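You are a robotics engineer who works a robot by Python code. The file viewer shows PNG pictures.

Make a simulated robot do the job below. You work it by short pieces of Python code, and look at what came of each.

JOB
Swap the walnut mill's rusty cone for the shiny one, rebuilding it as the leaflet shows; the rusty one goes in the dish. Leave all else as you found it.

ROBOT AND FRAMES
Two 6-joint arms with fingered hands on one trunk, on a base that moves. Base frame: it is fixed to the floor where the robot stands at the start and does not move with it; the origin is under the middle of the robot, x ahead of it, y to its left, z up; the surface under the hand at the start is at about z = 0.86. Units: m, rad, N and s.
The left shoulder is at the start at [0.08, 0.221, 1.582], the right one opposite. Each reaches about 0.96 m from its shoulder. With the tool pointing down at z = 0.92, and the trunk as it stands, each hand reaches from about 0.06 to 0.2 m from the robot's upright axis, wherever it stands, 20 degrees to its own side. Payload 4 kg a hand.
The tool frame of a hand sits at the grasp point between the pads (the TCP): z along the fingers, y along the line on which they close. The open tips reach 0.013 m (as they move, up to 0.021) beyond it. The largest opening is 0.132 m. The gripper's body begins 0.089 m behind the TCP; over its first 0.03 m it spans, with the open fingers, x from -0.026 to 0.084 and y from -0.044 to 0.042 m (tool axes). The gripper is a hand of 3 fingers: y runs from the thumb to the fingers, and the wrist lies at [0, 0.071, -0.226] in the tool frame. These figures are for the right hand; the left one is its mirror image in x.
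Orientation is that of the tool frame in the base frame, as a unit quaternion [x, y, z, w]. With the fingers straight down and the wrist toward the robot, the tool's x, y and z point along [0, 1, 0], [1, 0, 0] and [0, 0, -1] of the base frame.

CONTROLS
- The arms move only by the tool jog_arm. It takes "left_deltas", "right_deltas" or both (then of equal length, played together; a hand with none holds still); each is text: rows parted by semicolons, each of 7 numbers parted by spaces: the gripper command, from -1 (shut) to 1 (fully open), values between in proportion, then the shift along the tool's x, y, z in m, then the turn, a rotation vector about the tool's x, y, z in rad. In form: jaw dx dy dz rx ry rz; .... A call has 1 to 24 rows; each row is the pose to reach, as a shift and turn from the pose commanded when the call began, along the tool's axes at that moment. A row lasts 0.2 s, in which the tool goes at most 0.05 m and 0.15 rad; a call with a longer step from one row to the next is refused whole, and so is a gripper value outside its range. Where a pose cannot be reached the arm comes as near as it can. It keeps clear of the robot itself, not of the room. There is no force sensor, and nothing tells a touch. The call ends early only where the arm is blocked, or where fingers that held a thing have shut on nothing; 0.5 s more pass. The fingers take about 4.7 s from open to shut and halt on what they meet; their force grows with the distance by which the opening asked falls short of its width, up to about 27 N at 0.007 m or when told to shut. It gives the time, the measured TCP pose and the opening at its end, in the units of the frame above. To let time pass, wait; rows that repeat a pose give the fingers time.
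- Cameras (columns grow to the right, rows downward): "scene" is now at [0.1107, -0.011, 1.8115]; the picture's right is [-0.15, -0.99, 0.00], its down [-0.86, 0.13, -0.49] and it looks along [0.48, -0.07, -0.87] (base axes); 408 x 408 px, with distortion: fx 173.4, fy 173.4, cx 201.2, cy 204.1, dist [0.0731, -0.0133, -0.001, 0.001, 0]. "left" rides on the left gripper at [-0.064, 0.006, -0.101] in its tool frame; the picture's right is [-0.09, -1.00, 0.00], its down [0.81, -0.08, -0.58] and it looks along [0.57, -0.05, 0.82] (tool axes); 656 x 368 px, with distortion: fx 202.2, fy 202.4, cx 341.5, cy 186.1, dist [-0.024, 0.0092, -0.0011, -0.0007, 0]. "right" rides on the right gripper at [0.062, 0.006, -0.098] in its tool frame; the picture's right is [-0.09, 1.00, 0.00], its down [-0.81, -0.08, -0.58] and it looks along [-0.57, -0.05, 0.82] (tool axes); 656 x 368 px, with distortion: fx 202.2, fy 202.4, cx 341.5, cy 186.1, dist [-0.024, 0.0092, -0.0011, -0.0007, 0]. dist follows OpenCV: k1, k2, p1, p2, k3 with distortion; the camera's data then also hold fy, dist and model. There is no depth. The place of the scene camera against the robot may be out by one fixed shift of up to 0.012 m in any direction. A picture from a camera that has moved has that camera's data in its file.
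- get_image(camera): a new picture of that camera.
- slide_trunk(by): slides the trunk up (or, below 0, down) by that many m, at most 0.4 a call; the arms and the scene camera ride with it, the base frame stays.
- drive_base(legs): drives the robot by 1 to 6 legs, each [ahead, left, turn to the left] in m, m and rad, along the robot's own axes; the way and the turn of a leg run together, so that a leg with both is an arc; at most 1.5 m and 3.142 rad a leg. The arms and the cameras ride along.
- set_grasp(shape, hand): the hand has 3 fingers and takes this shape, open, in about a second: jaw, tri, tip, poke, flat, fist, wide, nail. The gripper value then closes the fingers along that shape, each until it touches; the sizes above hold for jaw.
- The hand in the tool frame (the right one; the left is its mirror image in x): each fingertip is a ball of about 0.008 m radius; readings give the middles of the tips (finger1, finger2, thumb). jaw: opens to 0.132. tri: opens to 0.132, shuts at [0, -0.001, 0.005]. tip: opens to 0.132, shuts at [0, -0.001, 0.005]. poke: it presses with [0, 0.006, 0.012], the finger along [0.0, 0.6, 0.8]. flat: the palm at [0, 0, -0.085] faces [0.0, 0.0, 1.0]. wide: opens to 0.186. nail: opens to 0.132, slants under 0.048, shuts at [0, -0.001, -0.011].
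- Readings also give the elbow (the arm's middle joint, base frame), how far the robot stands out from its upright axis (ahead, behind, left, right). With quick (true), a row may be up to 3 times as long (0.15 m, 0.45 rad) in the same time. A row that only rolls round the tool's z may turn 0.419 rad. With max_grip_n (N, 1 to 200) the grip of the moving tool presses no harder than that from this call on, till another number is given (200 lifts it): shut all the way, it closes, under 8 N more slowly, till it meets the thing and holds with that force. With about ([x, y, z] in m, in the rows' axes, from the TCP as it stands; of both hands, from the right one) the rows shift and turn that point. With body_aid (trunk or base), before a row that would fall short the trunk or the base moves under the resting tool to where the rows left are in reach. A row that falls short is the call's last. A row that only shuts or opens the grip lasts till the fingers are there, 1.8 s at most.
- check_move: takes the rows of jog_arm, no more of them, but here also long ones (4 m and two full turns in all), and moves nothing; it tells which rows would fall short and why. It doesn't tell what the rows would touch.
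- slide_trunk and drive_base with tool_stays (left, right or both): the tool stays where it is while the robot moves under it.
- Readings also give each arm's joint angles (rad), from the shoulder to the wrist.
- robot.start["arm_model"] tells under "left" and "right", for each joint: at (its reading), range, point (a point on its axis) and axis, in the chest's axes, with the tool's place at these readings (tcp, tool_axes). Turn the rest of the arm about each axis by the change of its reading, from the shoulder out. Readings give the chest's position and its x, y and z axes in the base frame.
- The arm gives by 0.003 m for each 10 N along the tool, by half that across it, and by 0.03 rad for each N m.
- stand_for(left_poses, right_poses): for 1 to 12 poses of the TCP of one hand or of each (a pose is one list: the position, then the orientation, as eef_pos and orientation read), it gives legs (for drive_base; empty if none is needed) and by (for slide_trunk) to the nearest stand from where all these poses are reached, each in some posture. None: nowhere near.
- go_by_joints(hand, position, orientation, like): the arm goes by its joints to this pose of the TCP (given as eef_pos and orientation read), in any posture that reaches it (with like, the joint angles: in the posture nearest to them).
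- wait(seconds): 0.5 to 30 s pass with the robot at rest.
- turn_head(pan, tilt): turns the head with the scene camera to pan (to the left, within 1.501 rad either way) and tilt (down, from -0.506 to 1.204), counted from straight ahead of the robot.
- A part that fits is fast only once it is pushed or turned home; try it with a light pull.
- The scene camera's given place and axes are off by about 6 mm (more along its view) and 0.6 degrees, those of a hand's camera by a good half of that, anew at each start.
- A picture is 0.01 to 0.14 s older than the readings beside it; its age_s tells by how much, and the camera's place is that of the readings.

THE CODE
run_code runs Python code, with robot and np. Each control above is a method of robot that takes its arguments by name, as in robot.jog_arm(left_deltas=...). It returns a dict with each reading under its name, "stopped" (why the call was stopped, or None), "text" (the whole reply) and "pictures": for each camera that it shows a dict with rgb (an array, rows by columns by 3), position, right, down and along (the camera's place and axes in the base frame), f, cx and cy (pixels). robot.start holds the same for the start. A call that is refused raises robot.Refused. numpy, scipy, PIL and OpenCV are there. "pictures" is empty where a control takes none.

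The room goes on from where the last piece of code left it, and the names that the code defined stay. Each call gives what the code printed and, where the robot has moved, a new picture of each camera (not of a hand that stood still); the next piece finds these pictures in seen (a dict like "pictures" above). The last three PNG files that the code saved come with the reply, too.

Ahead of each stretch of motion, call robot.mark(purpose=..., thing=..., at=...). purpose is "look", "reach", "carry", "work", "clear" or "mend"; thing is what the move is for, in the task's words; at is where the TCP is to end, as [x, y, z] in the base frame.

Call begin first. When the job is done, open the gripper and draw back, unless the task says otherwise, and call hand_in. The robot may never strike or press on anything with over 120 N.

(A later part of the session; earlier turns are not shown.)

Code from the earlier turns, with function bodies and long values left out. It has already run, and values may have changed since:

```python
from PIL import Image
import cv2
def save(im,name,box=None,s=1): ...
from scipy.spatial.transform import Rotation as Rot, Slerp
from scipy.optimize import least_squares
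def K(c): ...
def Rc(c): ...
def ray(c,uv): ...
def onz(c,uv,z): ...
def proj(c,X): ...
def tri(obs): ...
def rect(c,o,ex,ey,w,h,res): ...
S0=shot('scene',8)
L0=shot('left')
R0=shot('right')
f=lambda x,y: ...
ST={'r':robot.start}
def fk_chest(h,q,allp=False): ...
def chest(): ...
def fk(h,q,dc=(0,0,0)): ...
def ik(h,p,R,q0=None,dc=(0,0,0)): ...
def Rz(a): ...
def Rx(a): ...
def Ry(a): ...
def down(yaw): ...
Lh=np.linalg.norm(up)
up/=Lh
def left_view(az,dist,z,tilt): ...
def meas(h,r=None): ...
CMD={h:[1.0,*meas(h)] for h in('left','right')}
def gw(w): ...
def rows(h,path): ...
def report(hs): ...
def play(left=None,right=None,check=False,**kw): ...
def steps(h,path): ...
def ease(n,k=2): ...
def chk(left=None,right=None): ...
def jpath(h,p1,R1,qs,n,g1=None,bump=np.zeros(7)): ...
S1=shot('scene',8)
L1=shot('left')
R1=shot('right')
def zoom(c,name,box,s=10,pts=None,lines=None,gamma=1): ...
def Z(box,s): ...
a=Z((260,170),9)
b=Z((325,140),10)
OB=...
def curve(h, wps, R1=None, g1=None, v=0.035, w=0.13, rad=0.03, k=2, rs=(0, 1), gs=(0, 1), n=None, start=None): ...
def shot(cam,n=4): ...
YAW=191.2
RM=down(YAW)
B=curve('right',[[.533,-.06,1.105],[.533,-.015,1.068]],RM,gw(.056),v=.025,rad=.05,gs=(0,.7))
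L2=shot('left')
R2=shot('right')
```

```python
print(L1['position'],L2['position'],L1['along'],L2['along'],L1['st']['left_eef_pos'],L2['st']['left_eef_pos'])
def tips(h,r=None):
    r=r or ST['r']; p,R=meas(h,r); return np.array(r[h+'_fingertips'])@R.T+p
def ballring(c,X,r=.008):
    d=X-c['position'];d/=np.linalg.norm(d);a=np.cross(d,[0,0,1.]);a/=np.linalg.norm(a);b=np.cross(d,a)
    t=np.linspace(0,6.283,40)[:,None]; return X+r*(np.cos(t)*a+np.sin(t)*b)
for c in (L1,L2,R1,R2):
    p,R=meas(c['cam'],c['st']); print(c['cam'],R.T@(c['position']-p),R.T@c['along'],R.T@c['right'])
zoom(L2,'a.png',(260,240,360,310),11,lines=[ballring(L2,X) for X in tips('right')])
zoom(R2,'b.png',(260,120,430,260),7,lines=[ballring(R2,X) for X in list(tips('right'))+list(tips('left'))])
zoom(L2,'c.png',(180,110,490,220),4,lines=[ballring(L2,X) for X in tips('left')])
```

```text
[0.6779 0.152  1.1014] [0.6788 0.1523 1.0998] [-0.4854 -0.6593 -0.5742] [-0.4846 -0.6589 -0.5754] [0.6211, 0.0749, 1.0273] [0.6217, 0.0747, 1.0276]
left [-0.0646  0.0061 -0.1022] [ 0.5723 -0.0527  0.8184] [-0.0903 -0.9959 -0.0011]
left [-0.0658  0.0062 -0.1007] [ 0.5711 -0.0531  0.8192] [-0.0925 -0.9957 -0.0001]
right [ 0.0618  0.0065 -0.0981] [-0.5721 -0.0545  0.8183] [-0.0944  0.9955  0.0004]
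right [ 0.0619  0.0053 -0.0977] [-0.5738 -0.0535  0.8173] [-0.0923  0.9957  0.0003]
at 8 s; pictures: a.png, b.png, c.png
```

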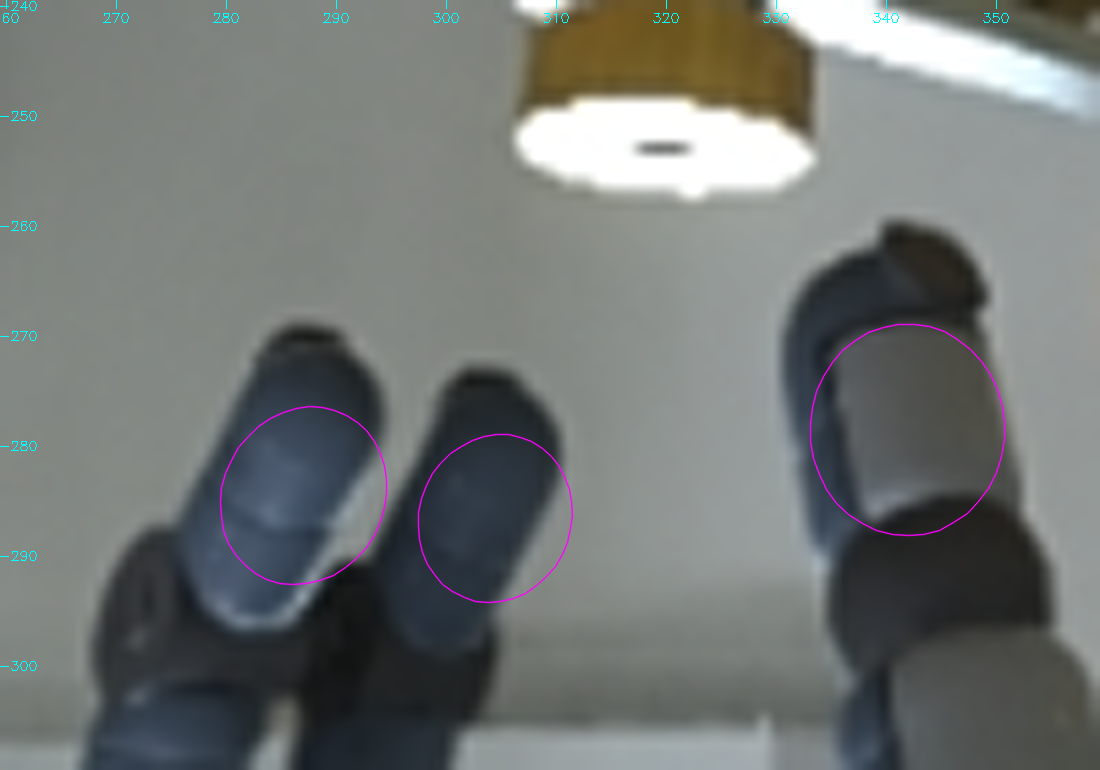

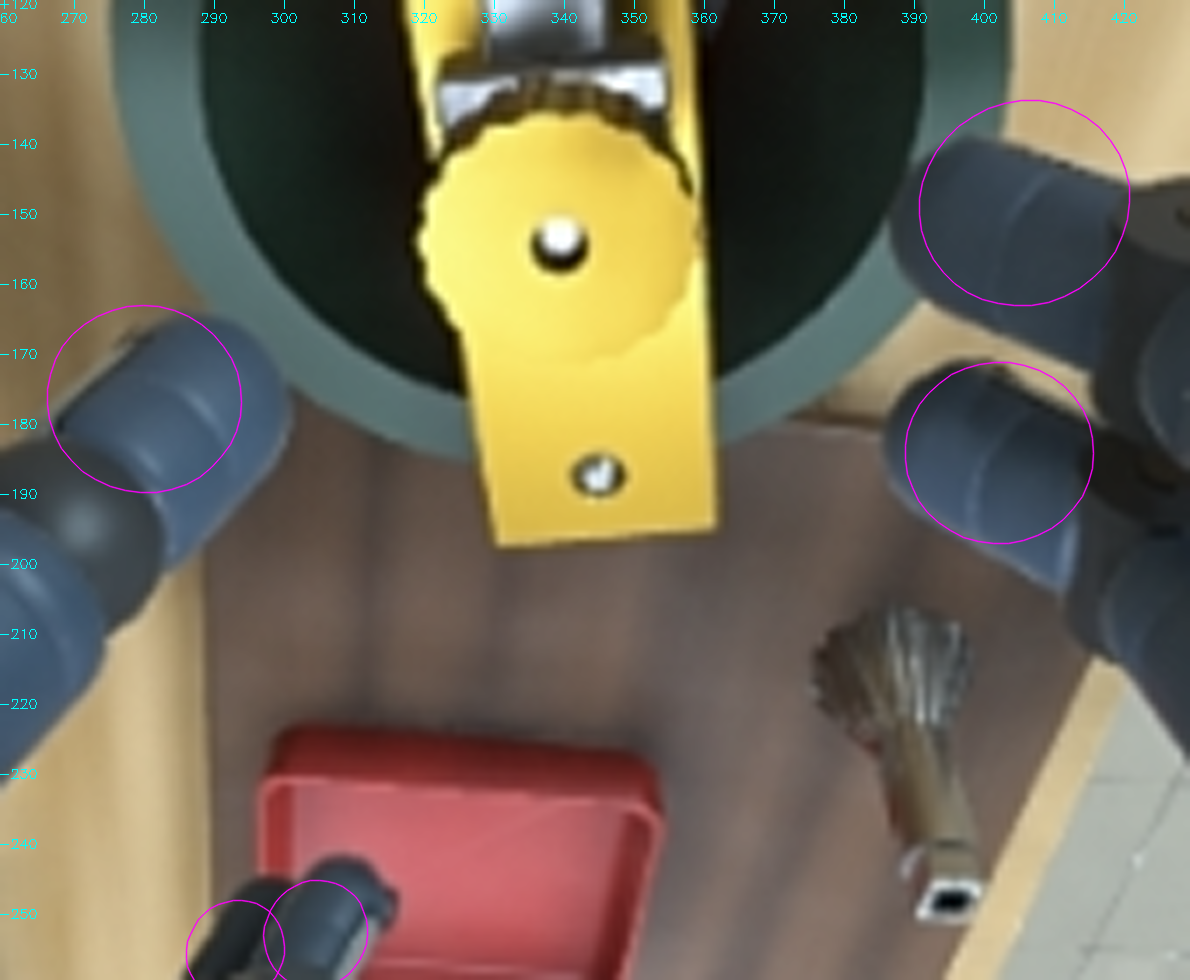

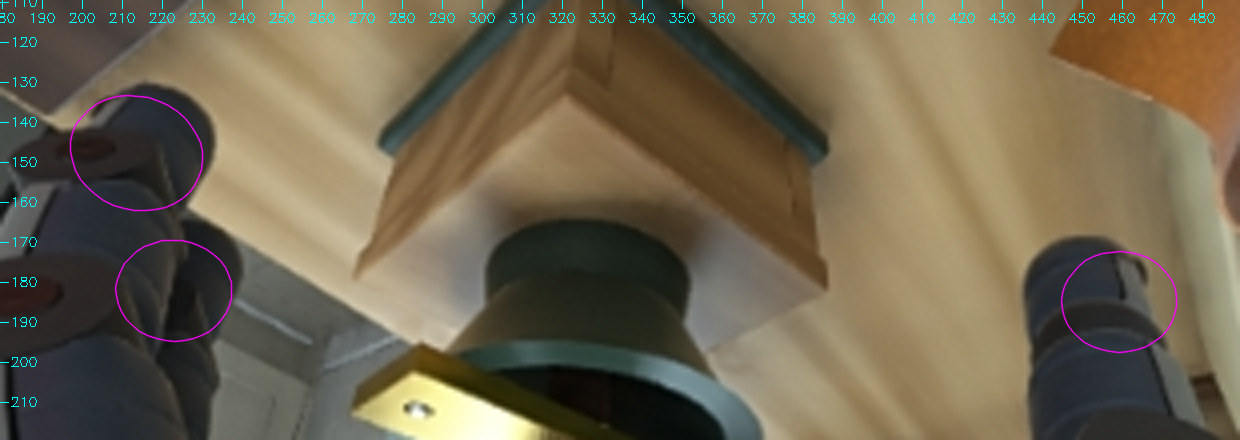

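```python
a=Z((260,170),9);b=Z((325,140),10);a2=Z((255,80),8);b2=Z((320,105),10);c2=Z((250,20),5);c3=Z((260,120),7);l2=Z((260,240),11);lc=Z((70,40),10);l3=Z((180,110),4)
PIC={'L1':L1,'L2':L2,'R1':R1,'R2':R2}
OBS=[('L1','cap',a(545,750)),('R1','cap',b(684,852)),('R2','cap',c3(560,244)),('L2','cap',l2(663,148)),
('L1','pinL',a(223,380)),('R1','pinL',b(804,896)),('R2','pinL',c3(598,475)),
('L1','brLF',a(212,292)),('R1','brLF',b(744,979)),('R2','brLF',c3(496,547)),
('L1','brLN',a(70,388)),('R1','brLN',b(933,891)),('R2','brLN',c3(717,526)),
('R1','brRN',b(517,333)),('R2','brRN',c2(528,147)),('R2','brRF',c2(286,175)),
('L1','bxRF',a(1150,108)),('R1','bxRF',b(85,355)),('R2','bxRF',c2(132,213)),('R2','bxRN',c2(724,143)),('R1','bxRN',b2(757,314)),
('L1','bxLF',a2(535,422)),('L1','bxLN',a2(106,798)),
('L2','brLF',Z((250,180),7)(233,160)),('L2','brLN',Z((250,180),7)(124,234)),('L2','bxRF',l3(829,291)),('L2','bxLF',l3(568,95)),
('L1','cone',lc(250,798)),('R2','cone',c3(951,901)),
('L2','rt1',l2(307,410)),('L2','rt0',l2(490,448)),('L2','rt2',l2(868,340)),
('R2','rt0',c3(975,220)),('R2','rt1',c3(960,437)),('R2','rt2',c3(207,398)),
('L2','lt0',l3(158,138)),('L2','lt2',l3(1078,287)),('R2','lt1',c3(340,900))]
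def model(m,name,c=None):
    x,y,yaw=m['x'],m['y'],m['yaw']; R=Rz(yaw); o=np.array([x,y,0])
    sg=lambda n:(1 if n[1]=='F' else -1,1 if n[0]=='L' else -1)
    if name=='cap': return o+[0,0,m['zc']]
    if name=='pinL': return o+R@[0,m['pin'],m['zb']]
    if name[:2]=='br': s=sg(name[2:]); return o+R@[s[0]*m['bw'],s[1]*m['bl'],m['zb']]
    if name[:2]=='bx': s=sg(name[2:]); return o+R@[s[0]*m['xw'],s[1]*m['xl'],m['zx']]
    if name=='cone': return np.array([m['cx'],m['cy'],m['cz']])
    if name[:2] in('rt','lt'):
        h='right' if name[0]=='r' else 'left'; i=int(name[2]); w=c['st'][h+'_grip_width']/2
        t=[np.array([.012,w+.008-m['ty'],.005+m['tz']]),np.array([-.012,w+.008-m['ty'],.005+m['tz']]),np.array([0,-w-.009+m['ty'],.004+m['tz']])][i]
        if h=='left': t=t*[-1,1,1]
        p,R=c['tool'] if c['cam']==h else meas(h,c['st']); return p+R@t
    return np.array([m[name+'x'],m[name+'y'],m[name+'z']])
def nomcam(al,ri):
    al=np.array(al);al/=np.linalg.norm(al);ri=np.array(ri);ri-=al*(al@ri);ri/=np.linalg.norm(ri);return np.array([ri,np.cross(al,ri),al]).T
NOM={'left':(np.array([-.0647,.006,-.1012]),nomcam([.5717,-.053,.8188],[-.0917,-.9958,0])),'right':(np.array([.062,.006,-.098]),nomcam([-.5728,-.0538,.8179],[-.0928,.9957,0]))}
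def rawtool(c):
    h=c['cam']; t,Q=NOM[h]; R1=Rc(c)@Q.T; p1=c['position']-R1@t; p2,R2=meas(h,c['st'])
    return (p1+p2)/2,Rot.from_matrix([R1,R2]).mean().as_matrix()
def mk(c,off,d=np.zeros(6),tool=None):
    h=c['cam']; t,Q=NOM[h]; p,R=tool or c.get('raw') or rawtool(c); p=p+d[:3];R=Rot.from_rotvec(d[3:]).as_matrix()@R
    M=R@Rot.from_rotvec(off[3:]).as_matrix()@Q
    o=dict(c);o.update(position=p+R@(t+off[:3]),right=M[:,0],down=M[:,1],along=M[:,2],tool=(p,R)); return o
M=dict(x=.531,y=-.015,yaw=11.2,zc=1.035,zb=1.004,pin=.051,bw=.016,bl=.062,xw=.058,xl=.058,zx=.936,cx=.42,cy=.195,cz=.95,ty=.002,tz=.003)
def BA():
    global M,OFF,CAL
    ks=list(M);pk=list(PIC)
    for c in PIC.values(): c['raw']=rawtool(c)
    def un(x):
        m=dict(zip(ks,x)); n=len(ks); off={'left':x[n:n+6],'right':x[n+6:n+12]}
        return m,off,{k:mk(PIC[k],off[PIC[k]['cam']],x[n+12+6*i:n+18+6*i]) for i,k in enumerate(pk)}
    def e(x):
        m,off,cs=un(x); n=len(ks)
        r=[(proj(cs[p],model(m,nm,cs[p]))-uv)/(1.2 if nm[1]=='t' else .4) for p,nm,uv in OBS]
        return np.r_[np.ravel(r),x[n:n+12]/np.tile([.0025]*3+[.005]*3,2),x[n+12:]/np.tile([.0005]*3+[.0012]*3,len(pk))]
    s=least_squares(e,np.r_[list(M.values()),np.zeros(12+6*len(pk))],x_scale='jac')
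    M,OFF,CAL=un(s.x); sd=np.sqrt(np.diag(np.linalg.inv(s.jac.T@s.jac)))
    print({k:(round(float(v),4),round(float(d),4)) for (k,v),d in zip(M.items(),sd)});print(OFF,sd[len(ks):len(ks)+12]); print('cost',s.cost,len(OBS))
    print([(p,nm,(proj(CAL[p],model(M,nm,CAL[p]))-uv).round(1).tolist()) for p,nm,uv in OBS if np.abs(proj(CAL[p],model(M,nm,CAL[p]))-uv).max()>.6])
BA()
```

```text
{'x': (0.531, 0.0005), 'y': (-0.0167, 0.0005), 'yaw': (10.9399, 0.1767), 'zc': (1.0318, 0.0016), 'zb': (1.0012, 0.0016), 'pin': (0.0522, 0.0004), 'bw': (0.0167, 0.0002), 'bl': (0.0634, 0.0003), 'xw': (0.0589, 0.0003), 'xl': (0.059, 0.0003), 'zx': (0.9313, 0.0017), 'cx': (0.4165, 0.0014), 'cy': (0.1925, 0.0012), 'cz': (0.9467, 0.0018), 'ty': (0.0005, 0.0005), 'tz': (0.0083, 0.0017)}
{'left': array([-0.0027, -0.0013,  0.0002, -0.002 , -0.0033, -0.0059]), 'right': array([ 0.0064, -0.0003, -0.0021, -0.0007, -0.0022,  0.0031])} [0.0008 0.0007 0.0017 0.0026 0.0036 0.0029 0.0007 0.0006 0.0018 0.0025
 0.0024 0.0028]
cost 18.516458116661113 38
[('R1', 'bxRF', [0.1, 0.7]), ('L2', 'rt1', [-0.6, 0.1]), ('R2', 'rt0', [-0.1, -0.7]), ('R2', 'rt1', [-0.3, 0.6]), ('R2', 'rt2', [-1.3, 0.8]), ('L2', 'lt0', [0.8, -0.3]), ('R2', 'lt1', [0.6, -0.5])]
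at 8 s; pictures: none, as the robot has not moved
```

```python
def cal(c): return mk(c,OFF[c['cam']])
def look(h,n=4): return cal(shot(h,n))
def rebase(h,c): CMD[h][1],CMD[h][2]=c['tool'][0].copy(),c['tool'][1].copy()
def ring(x,y,z,r): t=np.linspace(0,6.283,60); return np.c_[x+r*np.cos(t),y+r*np.sin(t),z+0*t]
print(CAL['R2']['tool'][0],Rot.from_matrix(CAL['R2']['tool'][1]@down(191).T).as_rotvec())
rebase('right',CAL['R2']); RM=down(191.0); AX=np.array([M['x'],M['y']])
play(right=curve('right',[[.5323,-.0164,1.0365]],RM,gw(.042),v=.012))
L3=look('left');R3=look('right');print(R3['tool'][0])
zoom(L3,'a.png',(270,200,380,300),10,lines=[ring(*AX,M['zc'],.014)]); zoom(R3,'b.png',(270,110,410,240),8,lines=[ring(*AX,M['zc'],.014)])
```

```text
[ 0.5288 -0.0154  1.0677] [-0.0038  0.0011 -0.0006]
right t 10.0 pos [ 0.5332 -0.0156  1.0371] err mm [0.9 0.8 0.6] rot err [ 0.0031 -0.0025  0.0078] w 0.0414 q [-0.463, 0.126, 0.0, 1.7, -0.185, -1.143, -2.859]
stopped None chest [0.004, 0.0011, 1.5809] base [-0.0012, -0.002, -0.001]
[ 0.534  -0.0159  1.037 ]
at 10 s; pictures: scene, right, a.png, b.png
```

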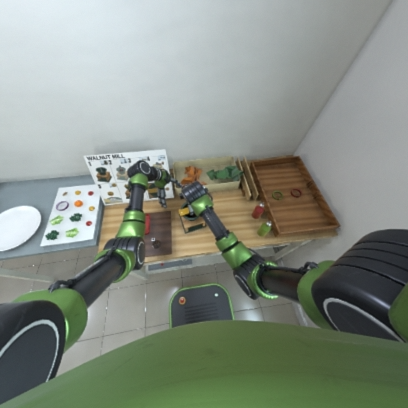

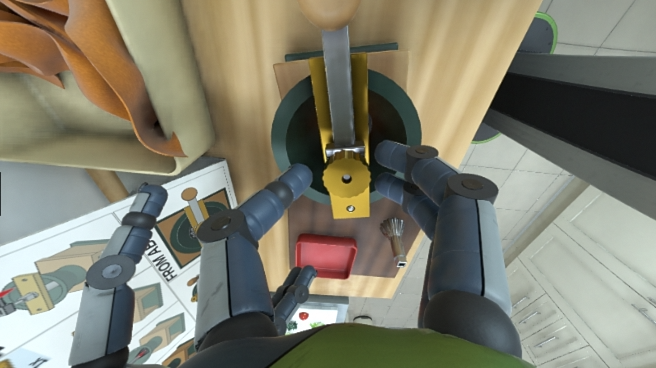

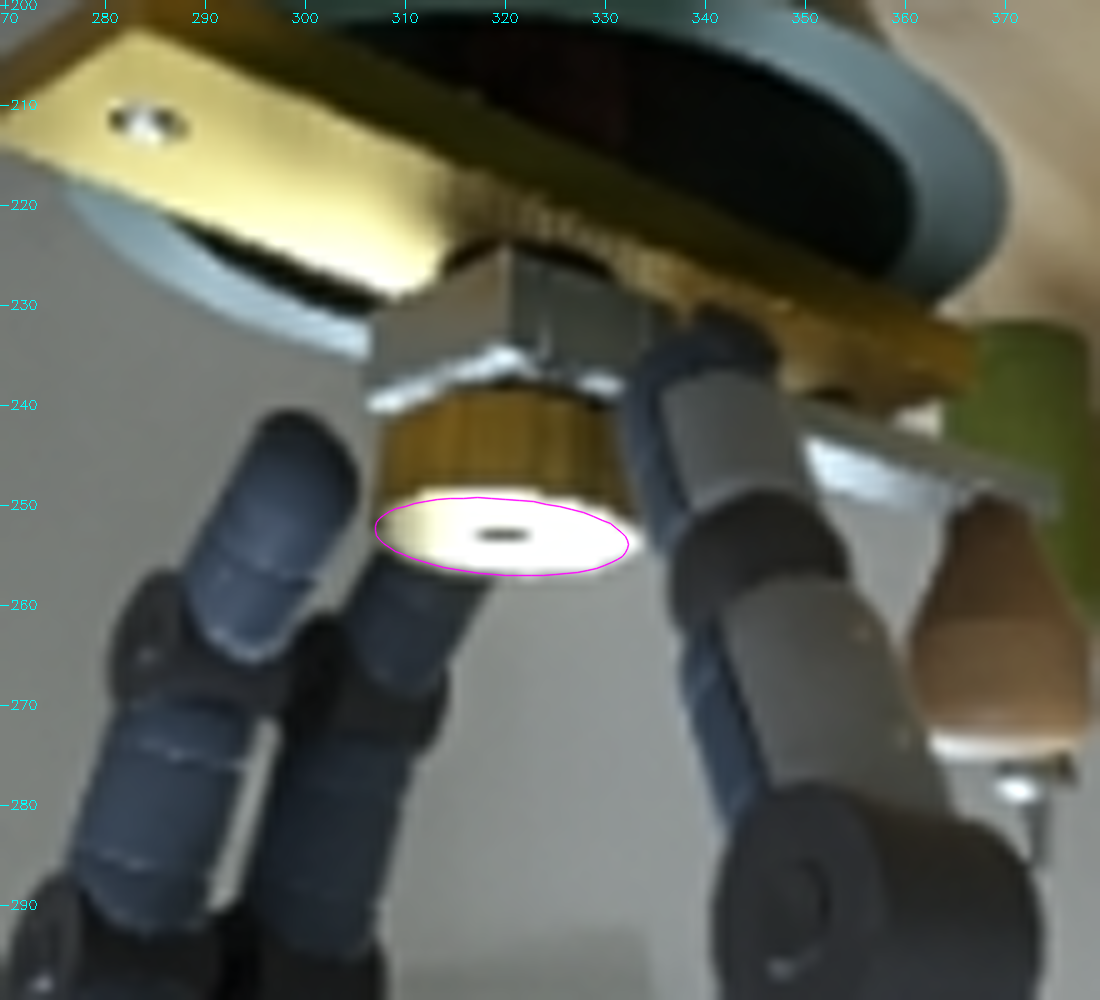

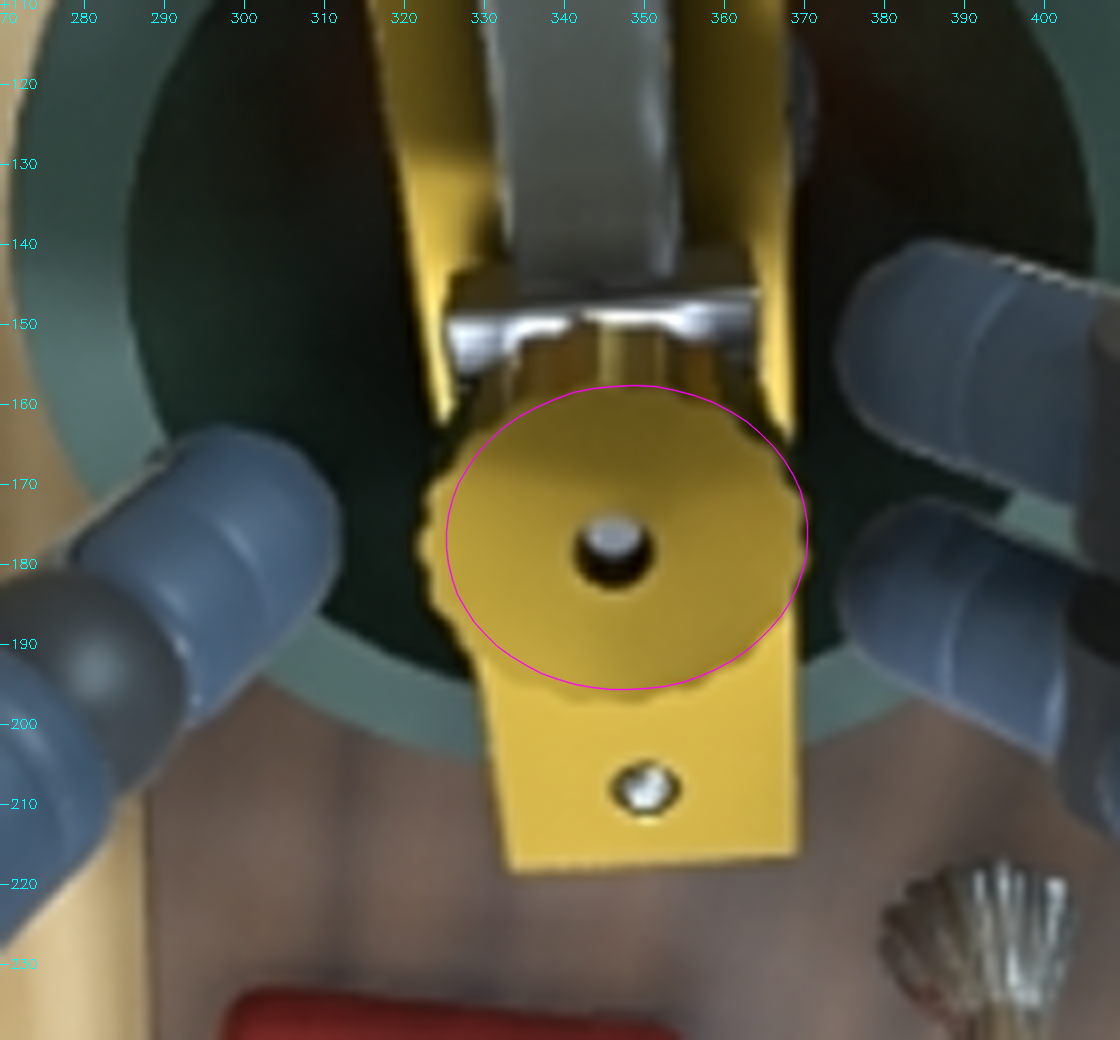

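```python
z3=Z((270,110),8);y3=Z((270,200),10)
PIC['R3']=R3;PIC['L3']=L3
OBS+=[('R3','cap',z3(614,551)),('R3','pinL',z3(646,788)),('R3','brLF',z3(509,873)),('R3','brLN',z3(800,855)),('R3','rt0',z3(930,342)),('R3','rt1',z3(925,588)),('R3','rt2',z3(246,522)),
('L3','cap',y3(503,535)),('L3','pinL',y3(148,122)),('L3','rt1',y3(293,482))]
BA(); print(CAL['R3']['tool'][0],[model(M,'rt%d'%i,CAL['R3']) for i in range(3)])
```

```text
{'x': (0.5314, 0.0004), 'y': (-0.0169, 0.0004), 'yaw': (10.9594, 0.1683), 'zc': (1.0315, 0.0016), 'zb': (1.001, 0.0016), 'pin': (0.052, 0.0003), 'bw': (0.0167, 0.0001), 'bl': (0.0634, 0.0003), 'xw': (0.0589, 0.0003), 'xl': (0.0591, 0.0003), 'zx': (0.9313, 0.0016), 'cx': (0.4171, 0.0013), 'cy': (0.192, 0.0011), 'cz': (0.9465, 0.0018), 'ty': (0.0009, 0.0004), 'tz': (0.0083, 0.0017)}
{'left': array([-0.0026, -0.0013,  0.0004, -0.0015, -0.0021, -0.0059]), 'right': array([ 0.0061, -0.0002, -0.0022,  0.0007, -0.001 ,  0.0032])} [0.0007 0.0007 0.0017 0.0026 0.0035 0.0028 0.0006 0.0005 0.0017 0.0023
 0.0022 0.0027]
cost 28.573826686229154 48
[('R1', 'bxRF', [0.2, 0.8]), ('L2', 'rt1', [-0.8, 0.2]), ('L2', 'rt2', [-0.2, 0.7]), ('R2', 'rt0', [-0.5, -1.0]), ('R2', 'rt1', [-0.6, 0.4]), ('R2', 'rt2', [-0.7, 0.4]), ('L2', 'lt0', [1.2, -0.5]), ('L2', 'lt2', [-0.9, -0.3]), ('R2', 'lt1', [0.7, -0.3]), ('R3', 'rt0', [0.5, -1.3]), ('R3', 'rt2', [-1.0, 1.1]), ('L3', 'rt1', [-0.9, 0.4])]
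[ 0.5339 -0.0182  1.0384] [array([ 0.509 , -0.0354,  1.025 ]), array([ 0.5043, -0.0118,  1.0251]), array([ 0.5622, -0.0125,  1.0262])]
at 10 s; pictures: none, as the robot has not moved
```

```python
def hold(h,g,n=1): return [(g,CMD[h][1].copy(),CMD[h][2].copy())]*n
def rel(h,d,n=1,g=None,R=None):
    g0,p,R0_=CMD[h]; g=g0 if g is None else g; rv=np.zeros(3) if R is None else Rot.from_matrix(R).as_rotvec()
    return [(g,p+np.array(d)*s,Rot.from_rotvec(rv*s).as_matrix()@R0_) for s in np.arange(1,n+1)/n]
B=rel('right',[-.001,.001,-.001],g=gw(.034)); B+=[(-1,B[-1][1],B[-1][2])]
play(right=B,max_grip_n=16)
L4=look('left');R4=look('right');print(R4['tool'][0],ST['r']['right_fingertips'])
CAP_CMD=[x for x in CMD['right']]
zoom(L4,'a.png',(270,200,380,300),10); zoom(R4,'b.png',(270,110,410,240),8)
```

```text
right t 11.8 pos [ 0.5344 -0.0143  1.0361] err mm [3.1 1.1 0.6] rot err [ 0.0044 -0.001   0.0062] w 0.0221 q [-0.466, 0.126, 0.0, 1.696, -0.187, -1.141, -2.855]
stopped None chest [0.0058, 0.0007, 1.5815] base [-0.0012, -0.002, -0.001]
[ 0.5341 -0.0142  1.036 ] [[0.0117, 0.0191, 0.0051], [-0.012, 0.018, 0.0049], [-0.0005, -0.0173, 0.0036]]
at 12 s; pictures: scene, right, a.png, b.png
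```

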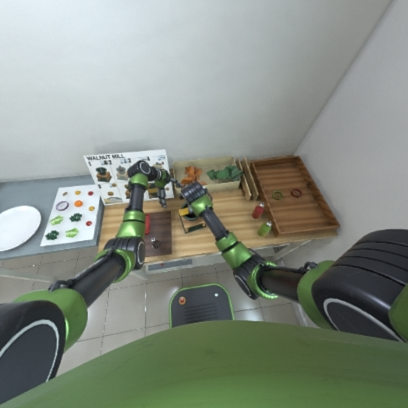

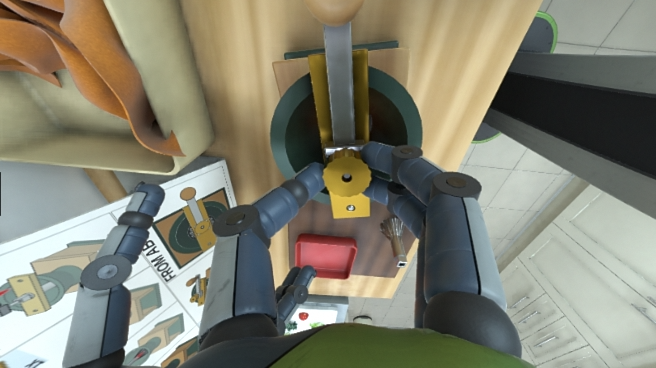

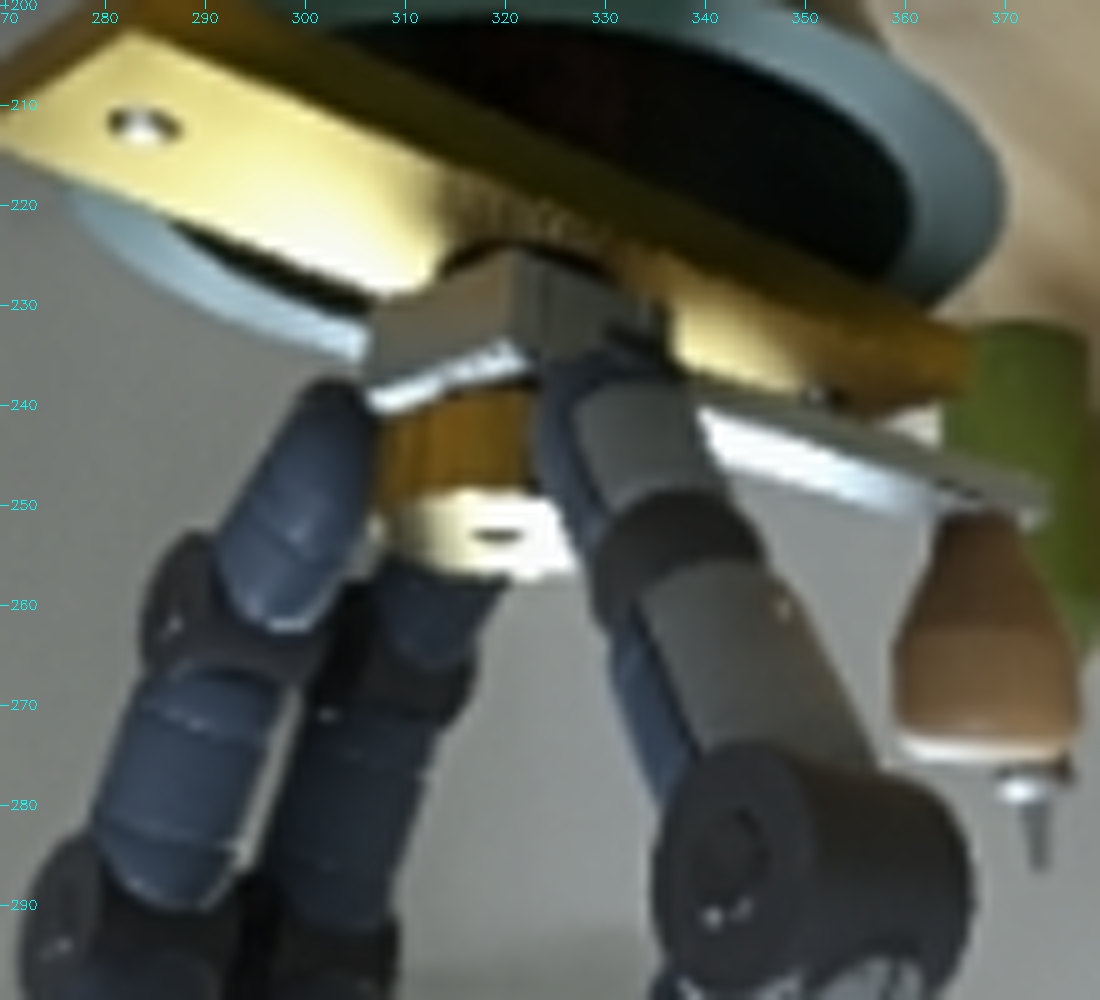

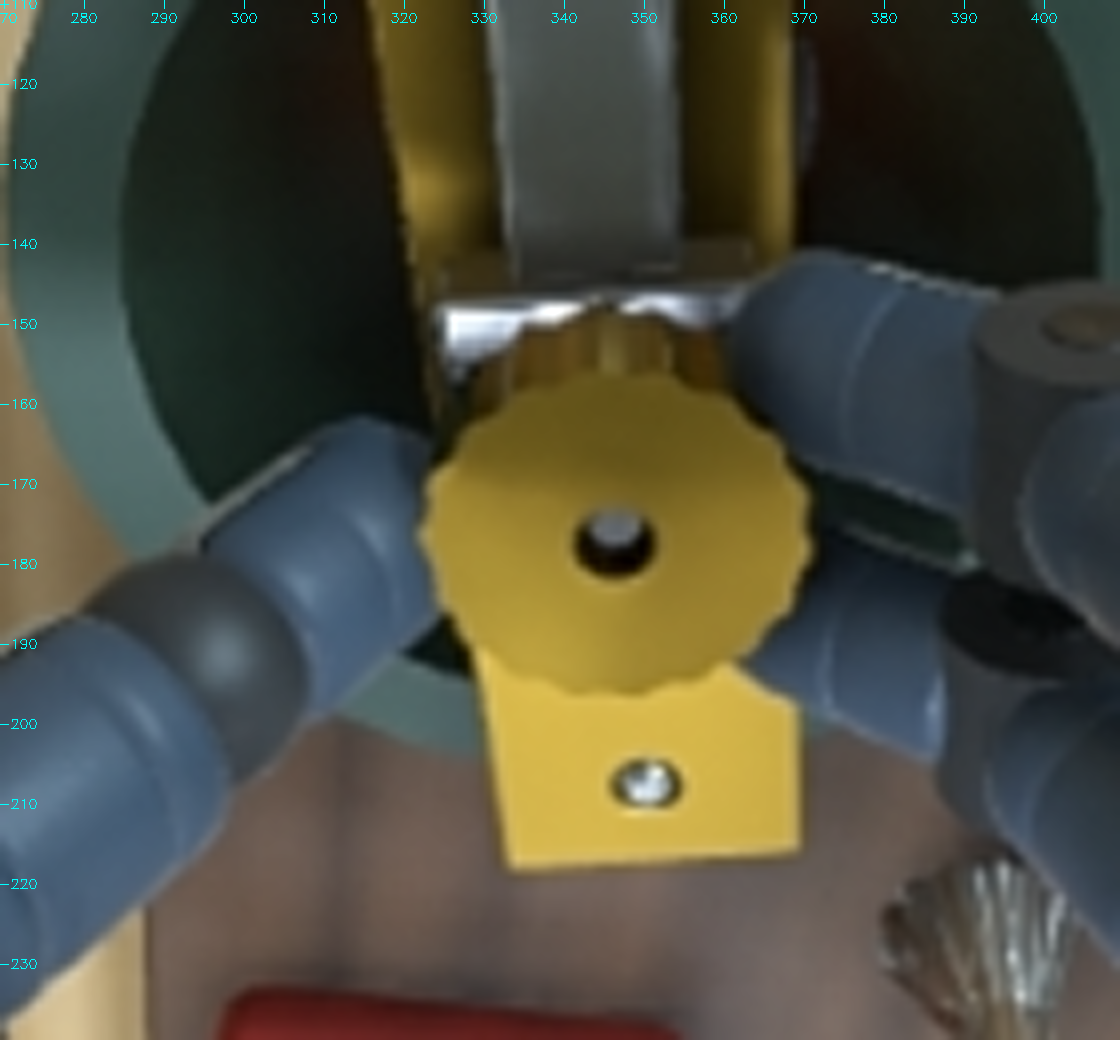

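```python
robot.mark(purpose='work',thing="the mill's cap",at=[.532,-.016,1.046])
play(right=rel('right',[0,0,.010],4))
L5=look('left');R5=look('right');print(R5['tool'][0])
zoom(L5,'a.png',(270,200,380,300),10); zoom(R5,'b.png',(270,110,410,240),8)
```

```text
right t 13.0 pos [ 0.5329 -0.0137  1.0404] err mm [ 1.6  1.7 -5.1] rot err [ 0.0015 -0.0013  0.0062] w 0.021 q [-0.469, 0.122, 0.0, 1.716, -0.188, -1.159, -2.857]
stopped None chest [0.0072, 0.0002, 1.5807] base [-0.0012, -0.002, -0.001]
[ 0.5331 -0.0141  1.04  ]
at 13 s; pictures: scene, right, a.png, b.png
```

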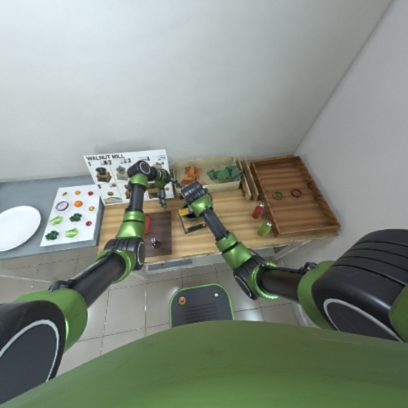

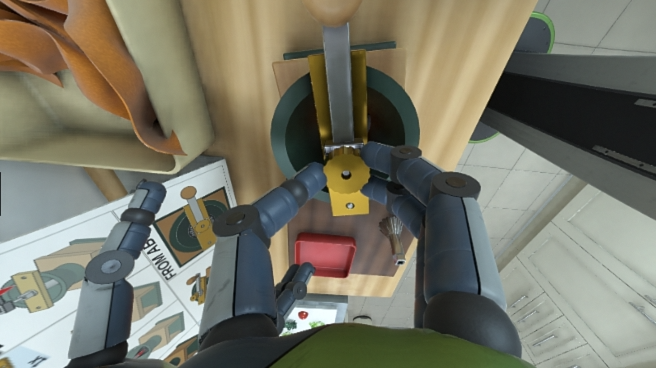

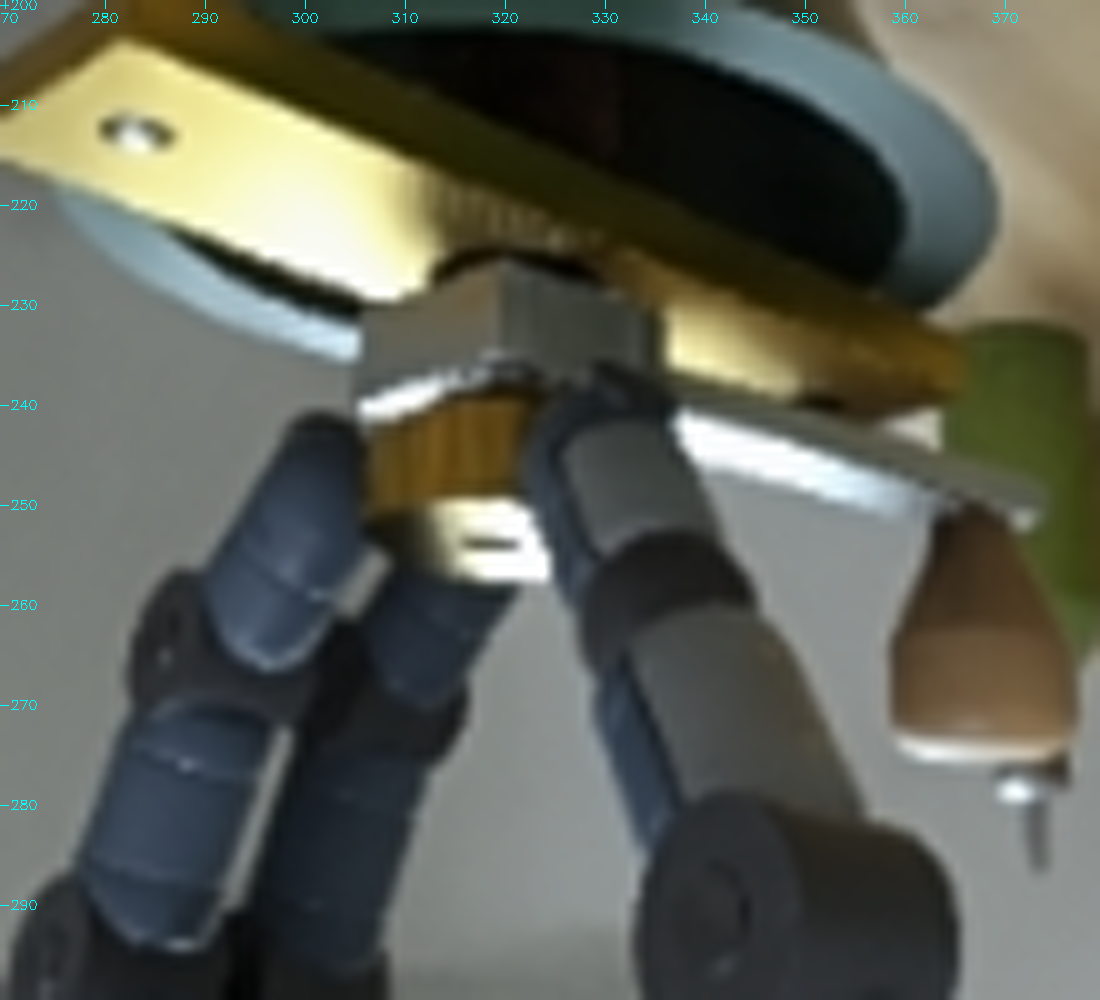

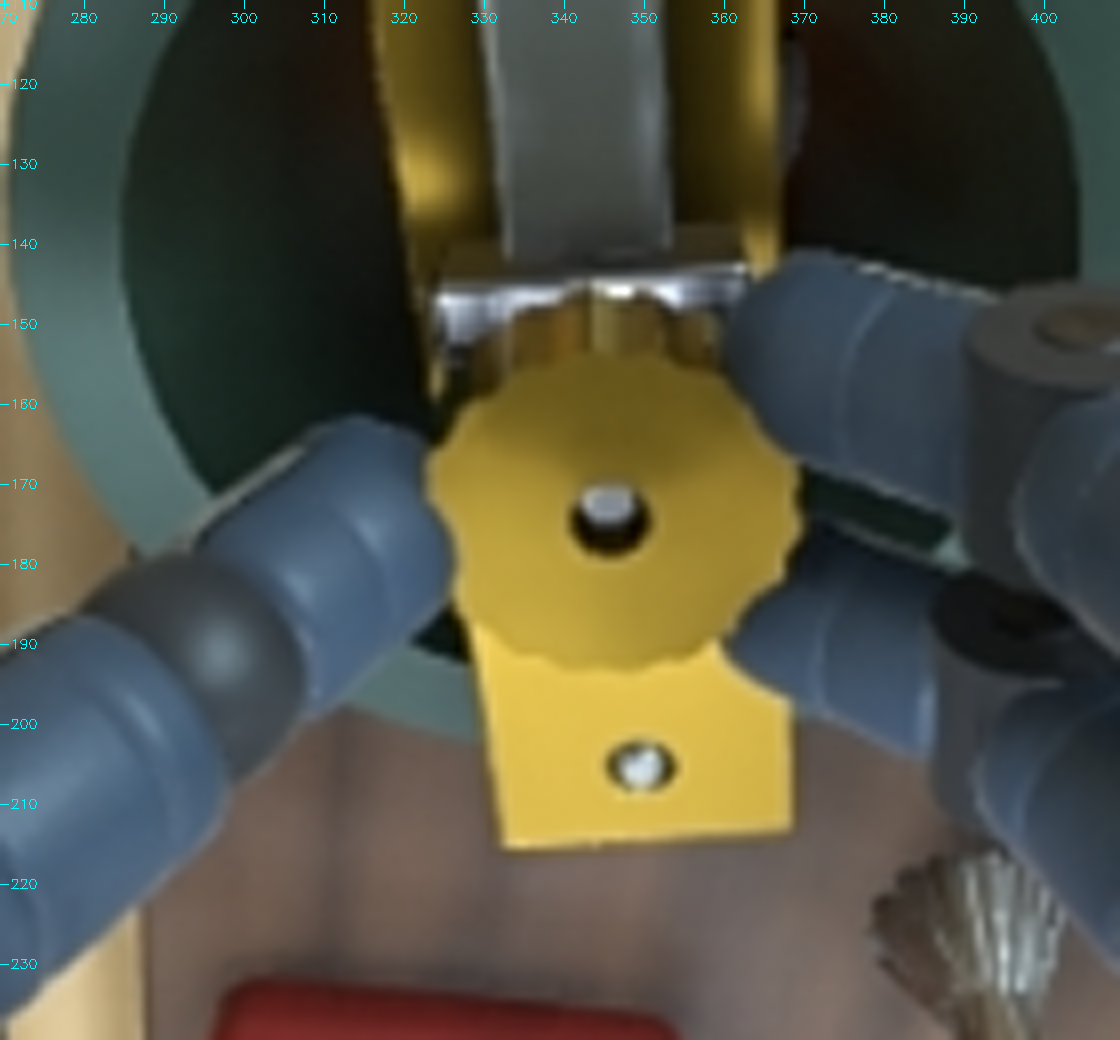

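```python
def flow(c0,c1,pts,win=15):
    g=lambda c:cv2.cvtColor(np.asarray(c['rgb']),cv2.COLOR_RGB2GRAY)
    p=np.array(pts,np.float32).reshape(-1,1,2)
    q,st,er=cv2.calcOpticalFlowPyrLK(g(c0),g(c1),p,None,winSize=(win,win),maxLevel=2); return (q-p).reshape(-1,2)
pts=[(320,36),(326,91),(275,145),(386,146),(387,181),(284,211),(95,119),(444,122),(405,228)]
print(np.c_[pts,flow(L3,L4,pts),flow(L4,L5,pts)].round(2))
o=np.array([.712,.52,.86])+up*(.14)
im=rect(L0,o,[0,-1,0],-up,.14,.15,.00015); Image.fromarray(im).save('a.png')
o=np.array([.712,.30,.86])+up*(Lh+.02)
Image.fromarray(rect(R2,o,[0,-1,0],-up,.25,.34,.0003)).save('b.png')
```

```text
[[320.    36.    -0.02   0.76  -0.24   0.52]
 [326.    91.    -0.31   0.32  -0.26   0.6 ]
 [275.   145.    -0.22   0.23  -0.14   0.17]
 [386.   146.    -0.37   0.21  -0.32   0.43]
 [387.   181.    -0.37   0.07  -0.52   0.37]
 [284.   211.    -0.3    0.2   -0.71   0.68]
 [ 95.   119.    -0.31   0.26  -0.23   0.23]
 [444.   122.    -0.5    0.46  -0.31   0.46]
 [405.   228.    -0.11   0.07  -0.17   0.12]]
at 13 s; pictures: a.png, b.png
```

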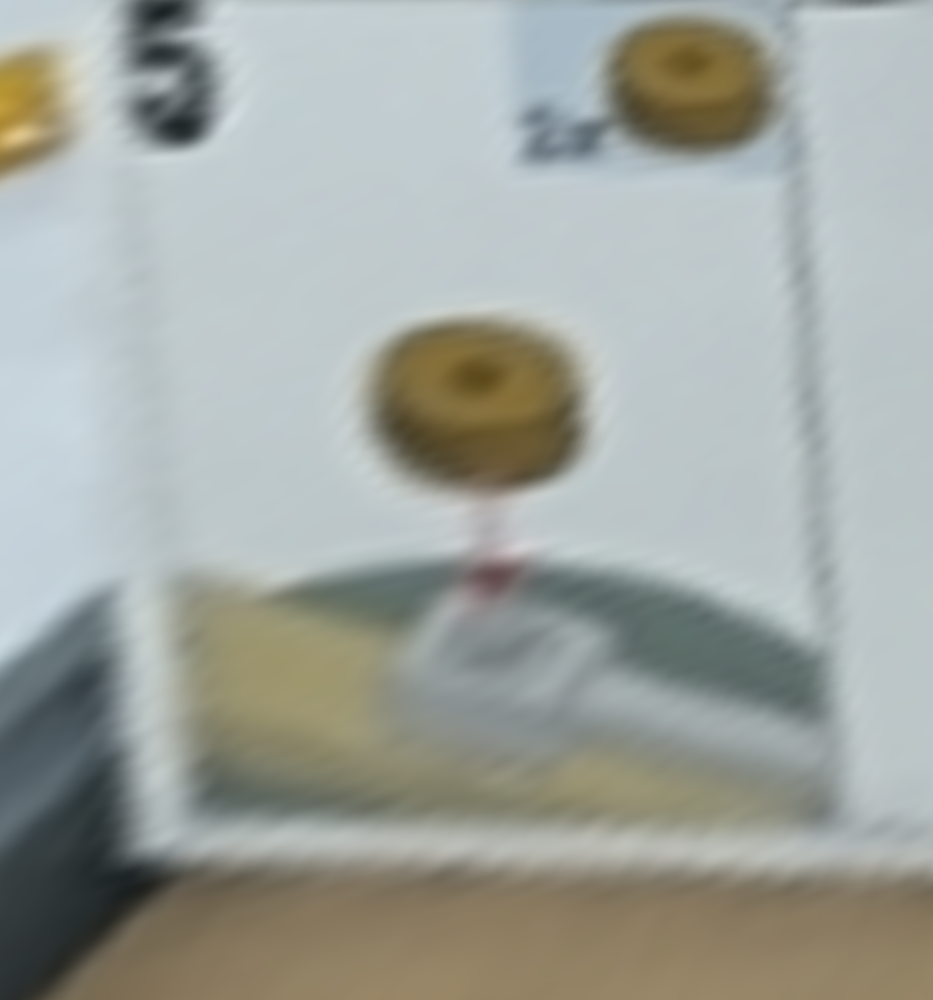

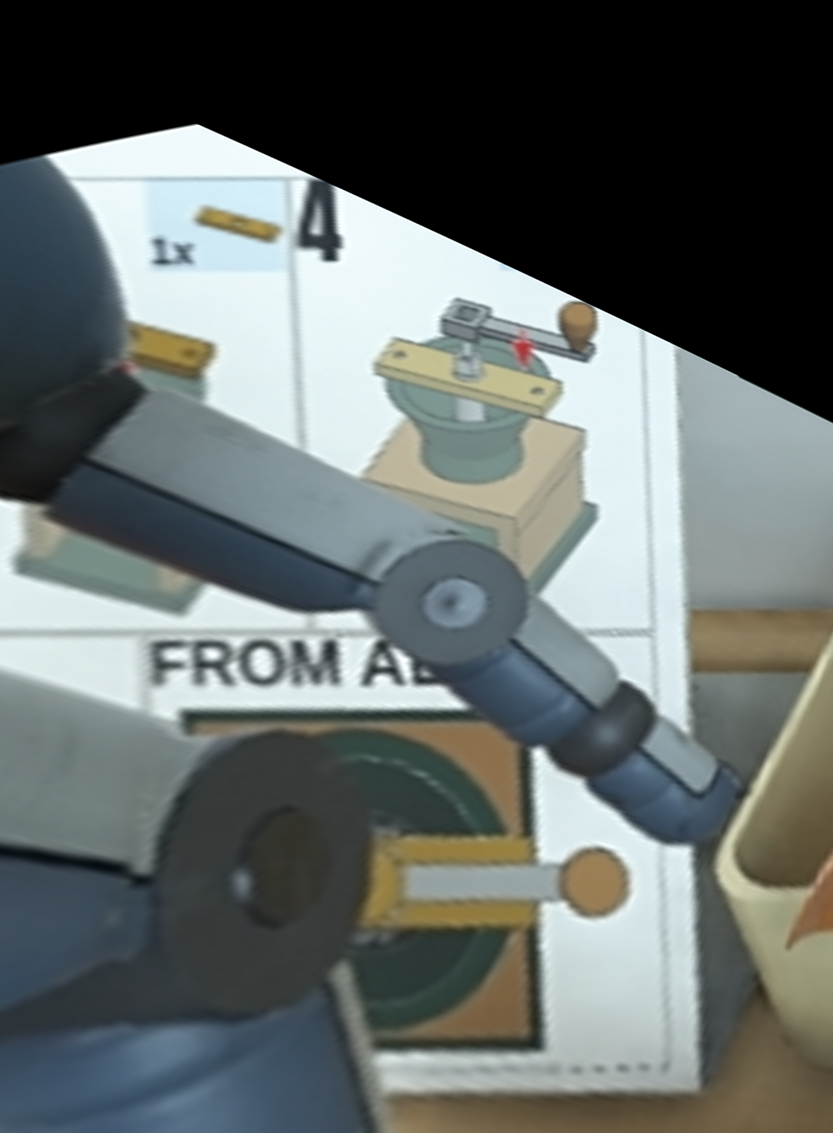

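```python
cL=CAL['L1'];cR=CAL['R3']
print('hub RF top',tri([(cL,a(697,610)),(cR,z3(446,317))]))
for hw in (.0125,.013,.0135):
    X=np.r_[M['x'],M['y'],0]+Rz(M['yaw'])@[hw,hw,0]
    def zat(c,uv,X):
        d=ray(c,uv);o=c['position'];t=((X-o)[:2]@d[:2])/(d[:2]@d[:2]);return o+t*d
    print(zat(cL,a(548,578),X),zat(cL,a(548,487),X))
for z in(1.012,1.014,1.016):print(z,onz(cR,z3(446,317),z),onz(cR,z3(760,288),z),np.linalg.norm(onz(cR,z3(446,317),z)-onz(cR,z3(760,288),z)))
AX=np.array([M['x'],M['y']]);u=(cL['position'][:2]-AX);u/=np.linalg.norm(u)
print('cap bottom',zat(cL,a(548,618),np.r_[AX+u*.0145,0]),'top',zat(cL,a(548,712),np.r_[AX+u*.0145,0]))
print('bridge bottom',zat(cL,a(230,226),model(M,'brLF')))
for yaw in (90,100,110,120,195,198): print(yaw,ik('right',np.r_[AX,1.036],down(yaw)))
def knurl(c,ctr,z=None):
    z=z or M['zc']; X=onz(c,ctr,z); t=np.radians(np.arange(360)); out=[]
    g=np.asarray(c['rgb']).astype(np.float32); g=g[...,0]-g[...,2]
    for r in np.arange(.013,.0165,.0002):
        uv=proj(c,X+r*np.c_[np.cos(t),np.sin(t),0*t]).astype(np.float32); out.append(cv2.remap(g,uv[None,:,0],uv[None,:,1],cv2.INTER_LINEAR)[0])
    F=np.fft.rfft(np.sum(out,0)); k=12+np.argmax(abs(F[12:30])); return k,abs(F[12:26]).round(),-np.degrees(np.angle(F[k]))/k
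print(knurl(R3,z3(614,551)),knurl(R4,z3(615,541)),knurl(R5,z3(610,519)))
```

```text
hub RF top (array([ 0.5464, -0.0269,  1.0132]), [array([ 0.3, -0.1]), array([0.5, 0.4])])
[ 0.5417 -0.0026  1.0165] [ 0.5409 -0.0019  1.0048]
[ 0.5422 -0.0021  1.0168] [ 0.5414 -0.0013  1.0051]
[ 0.5426 -0.0015  1.0171] [ 0.5418 -0.0008  1.0055]
1.012 [ 0.5468 -0.0266  1.012 ] [ 0.5207 -0.0319  1.012 ] 0.026608565419966416
1.014 [ 0.5467 -0.0275  1.014 ] [ 0.521  -0.0328  1.014 ] 0.026187357142138778
1.016 [ 0.5466 -0.0285  1.016 ] [ 0.5214 -0.0337  1.016 ] 0.02576614886431114
cap bottom [ 0.54   -0.0052  1.0203] top [ 0.5408 -0.0058  1.0316]
bridge bottom [0.5358 0.0485 0.9926]
90 (array([-0.5447,  0.4067,  0.    ,  1.2969, -0.6546, -2.0071, -1.2235]), np.float64(0.004759100171666988))
100 (array([-0.558 ,  0.375 ,  0.    ,  1.3532, -0.6922, -1.9358, -1.3739]), np.float64(3.589756997513276e-08))
110 (array([-0.5651,  0.341 ,  0.    ,  1.4036, -0.7098, -1.8417, -1.5179]), np.float64(3.949388153745214e-09))
120 (array([-0.5683,  0.3065,  0.    ,  1.4537, -0.7101, -1.7435, -1.6592]), np.float64(6.869838560817219e-08))
195 (array([-0.4519,  0.1236,  0.    ,  1.6992, -0.1343, -1.1363, -2.9385]), np.float64(1.1284617422714834e-09))
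198 (array([-0.4439,  0.122 ,  0.    ,  1.7011, -0.0927, -1.13  , -3.0019]), np.float64(0.00027800984579254506))
(np.int64(16), array([1573., 2149., 4715., 8171., 8552., 3187., 4243., 2905., 3804.,
       1148., 1758.,  266., 1239.,  409.], dtype=float32), np.float64(2.5060317516326904)) (np.int64(15), array([4218., 1256., 4803., 8379., 4526., 3959., 4492., 1553., 6090.,
       2398., 1824., 1701., 2697.,  889.], dtype=float32), np.float64(9.346419270833334)) (np.int64(20), array([1345., 5177., 1516., 5186., 1324., 5830., 3173., 3263., 6716.,
       2145., 1593.,  563., 1830., 1470.], dtype=float32), np.float64(1.3092955589294433))
at 13 s; pictures: none, as the robot has not moved
```

```python
def yawof(R): return (np.degrees(np.arctan2(R[1,1],R[0,1])))%360
def turn(h,deg,piv=(0,.0025,0),dz=0,g=None,step=13,d=(0,0,0),k=1):
    g0,p,R=CMD[h]; g=g0 if g is None else g; c=p+R@np.array(piv); n=int(np.ceil(abs(deg)/step))+k
    return [(g,c+Rz(deg*s)@(p-c)+np.array([0,0,dz])*s+np.array(d)*s,Rz(deg*s)@R) for s in ease(n,k)]
class at:
    def __init__(s,h,row): s.h=h;s.row=row
    def __enter__(s): s.o=CMD[s.h];CMD[s.h]=list(s.row)
    def __exit__(s,*a): CMD[s.h]=s.o
robot.mark(purpose='reach',thing="the mill's knurled nut",at=[.532,-.017,1.036])
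B=rel('right',[0,0,-.006],1)
with at('right',B[-1]): B+=hold('right',gw(.042))
with at('right',B[-1]): B+=turn('right',-79,dz=-.0045,d=(.0007,0,0))
chk(right=B)
play(right=B)
L6=look('left');R6=look('right');print(R6['tool'][0])
zoom(L6,'a.png',(270,200,380,300),10); zoom(R6,'b.png',(270,110,410,240),8)
```

```text
right 10 [0.006 0.197] every row is in reach
right fingertips at the last pose, as now bent (base frame): [[0.515, -0.005, 1.031], [0.537, 0.003, 1.031], [0.54, -0.034, 1.032]]
right t 16.3 pos [ 0.5333 -0.0172  1.0352] err mm [2.8 1.  0.2] rot err [ 0.0058 -0.0091  0.0085] w 0.0415 q [-0.567, 0.323, 0.0, 1.433, -0.712, -1.815, -1.548]
stopped None chest [0.0052, 0.002, 1.581] base [-0.0012, -0.002, -0.001]
[ 0.533  -0.017   1.0354]
at 16 s; pictures: scene, right, a.png, b.png
```

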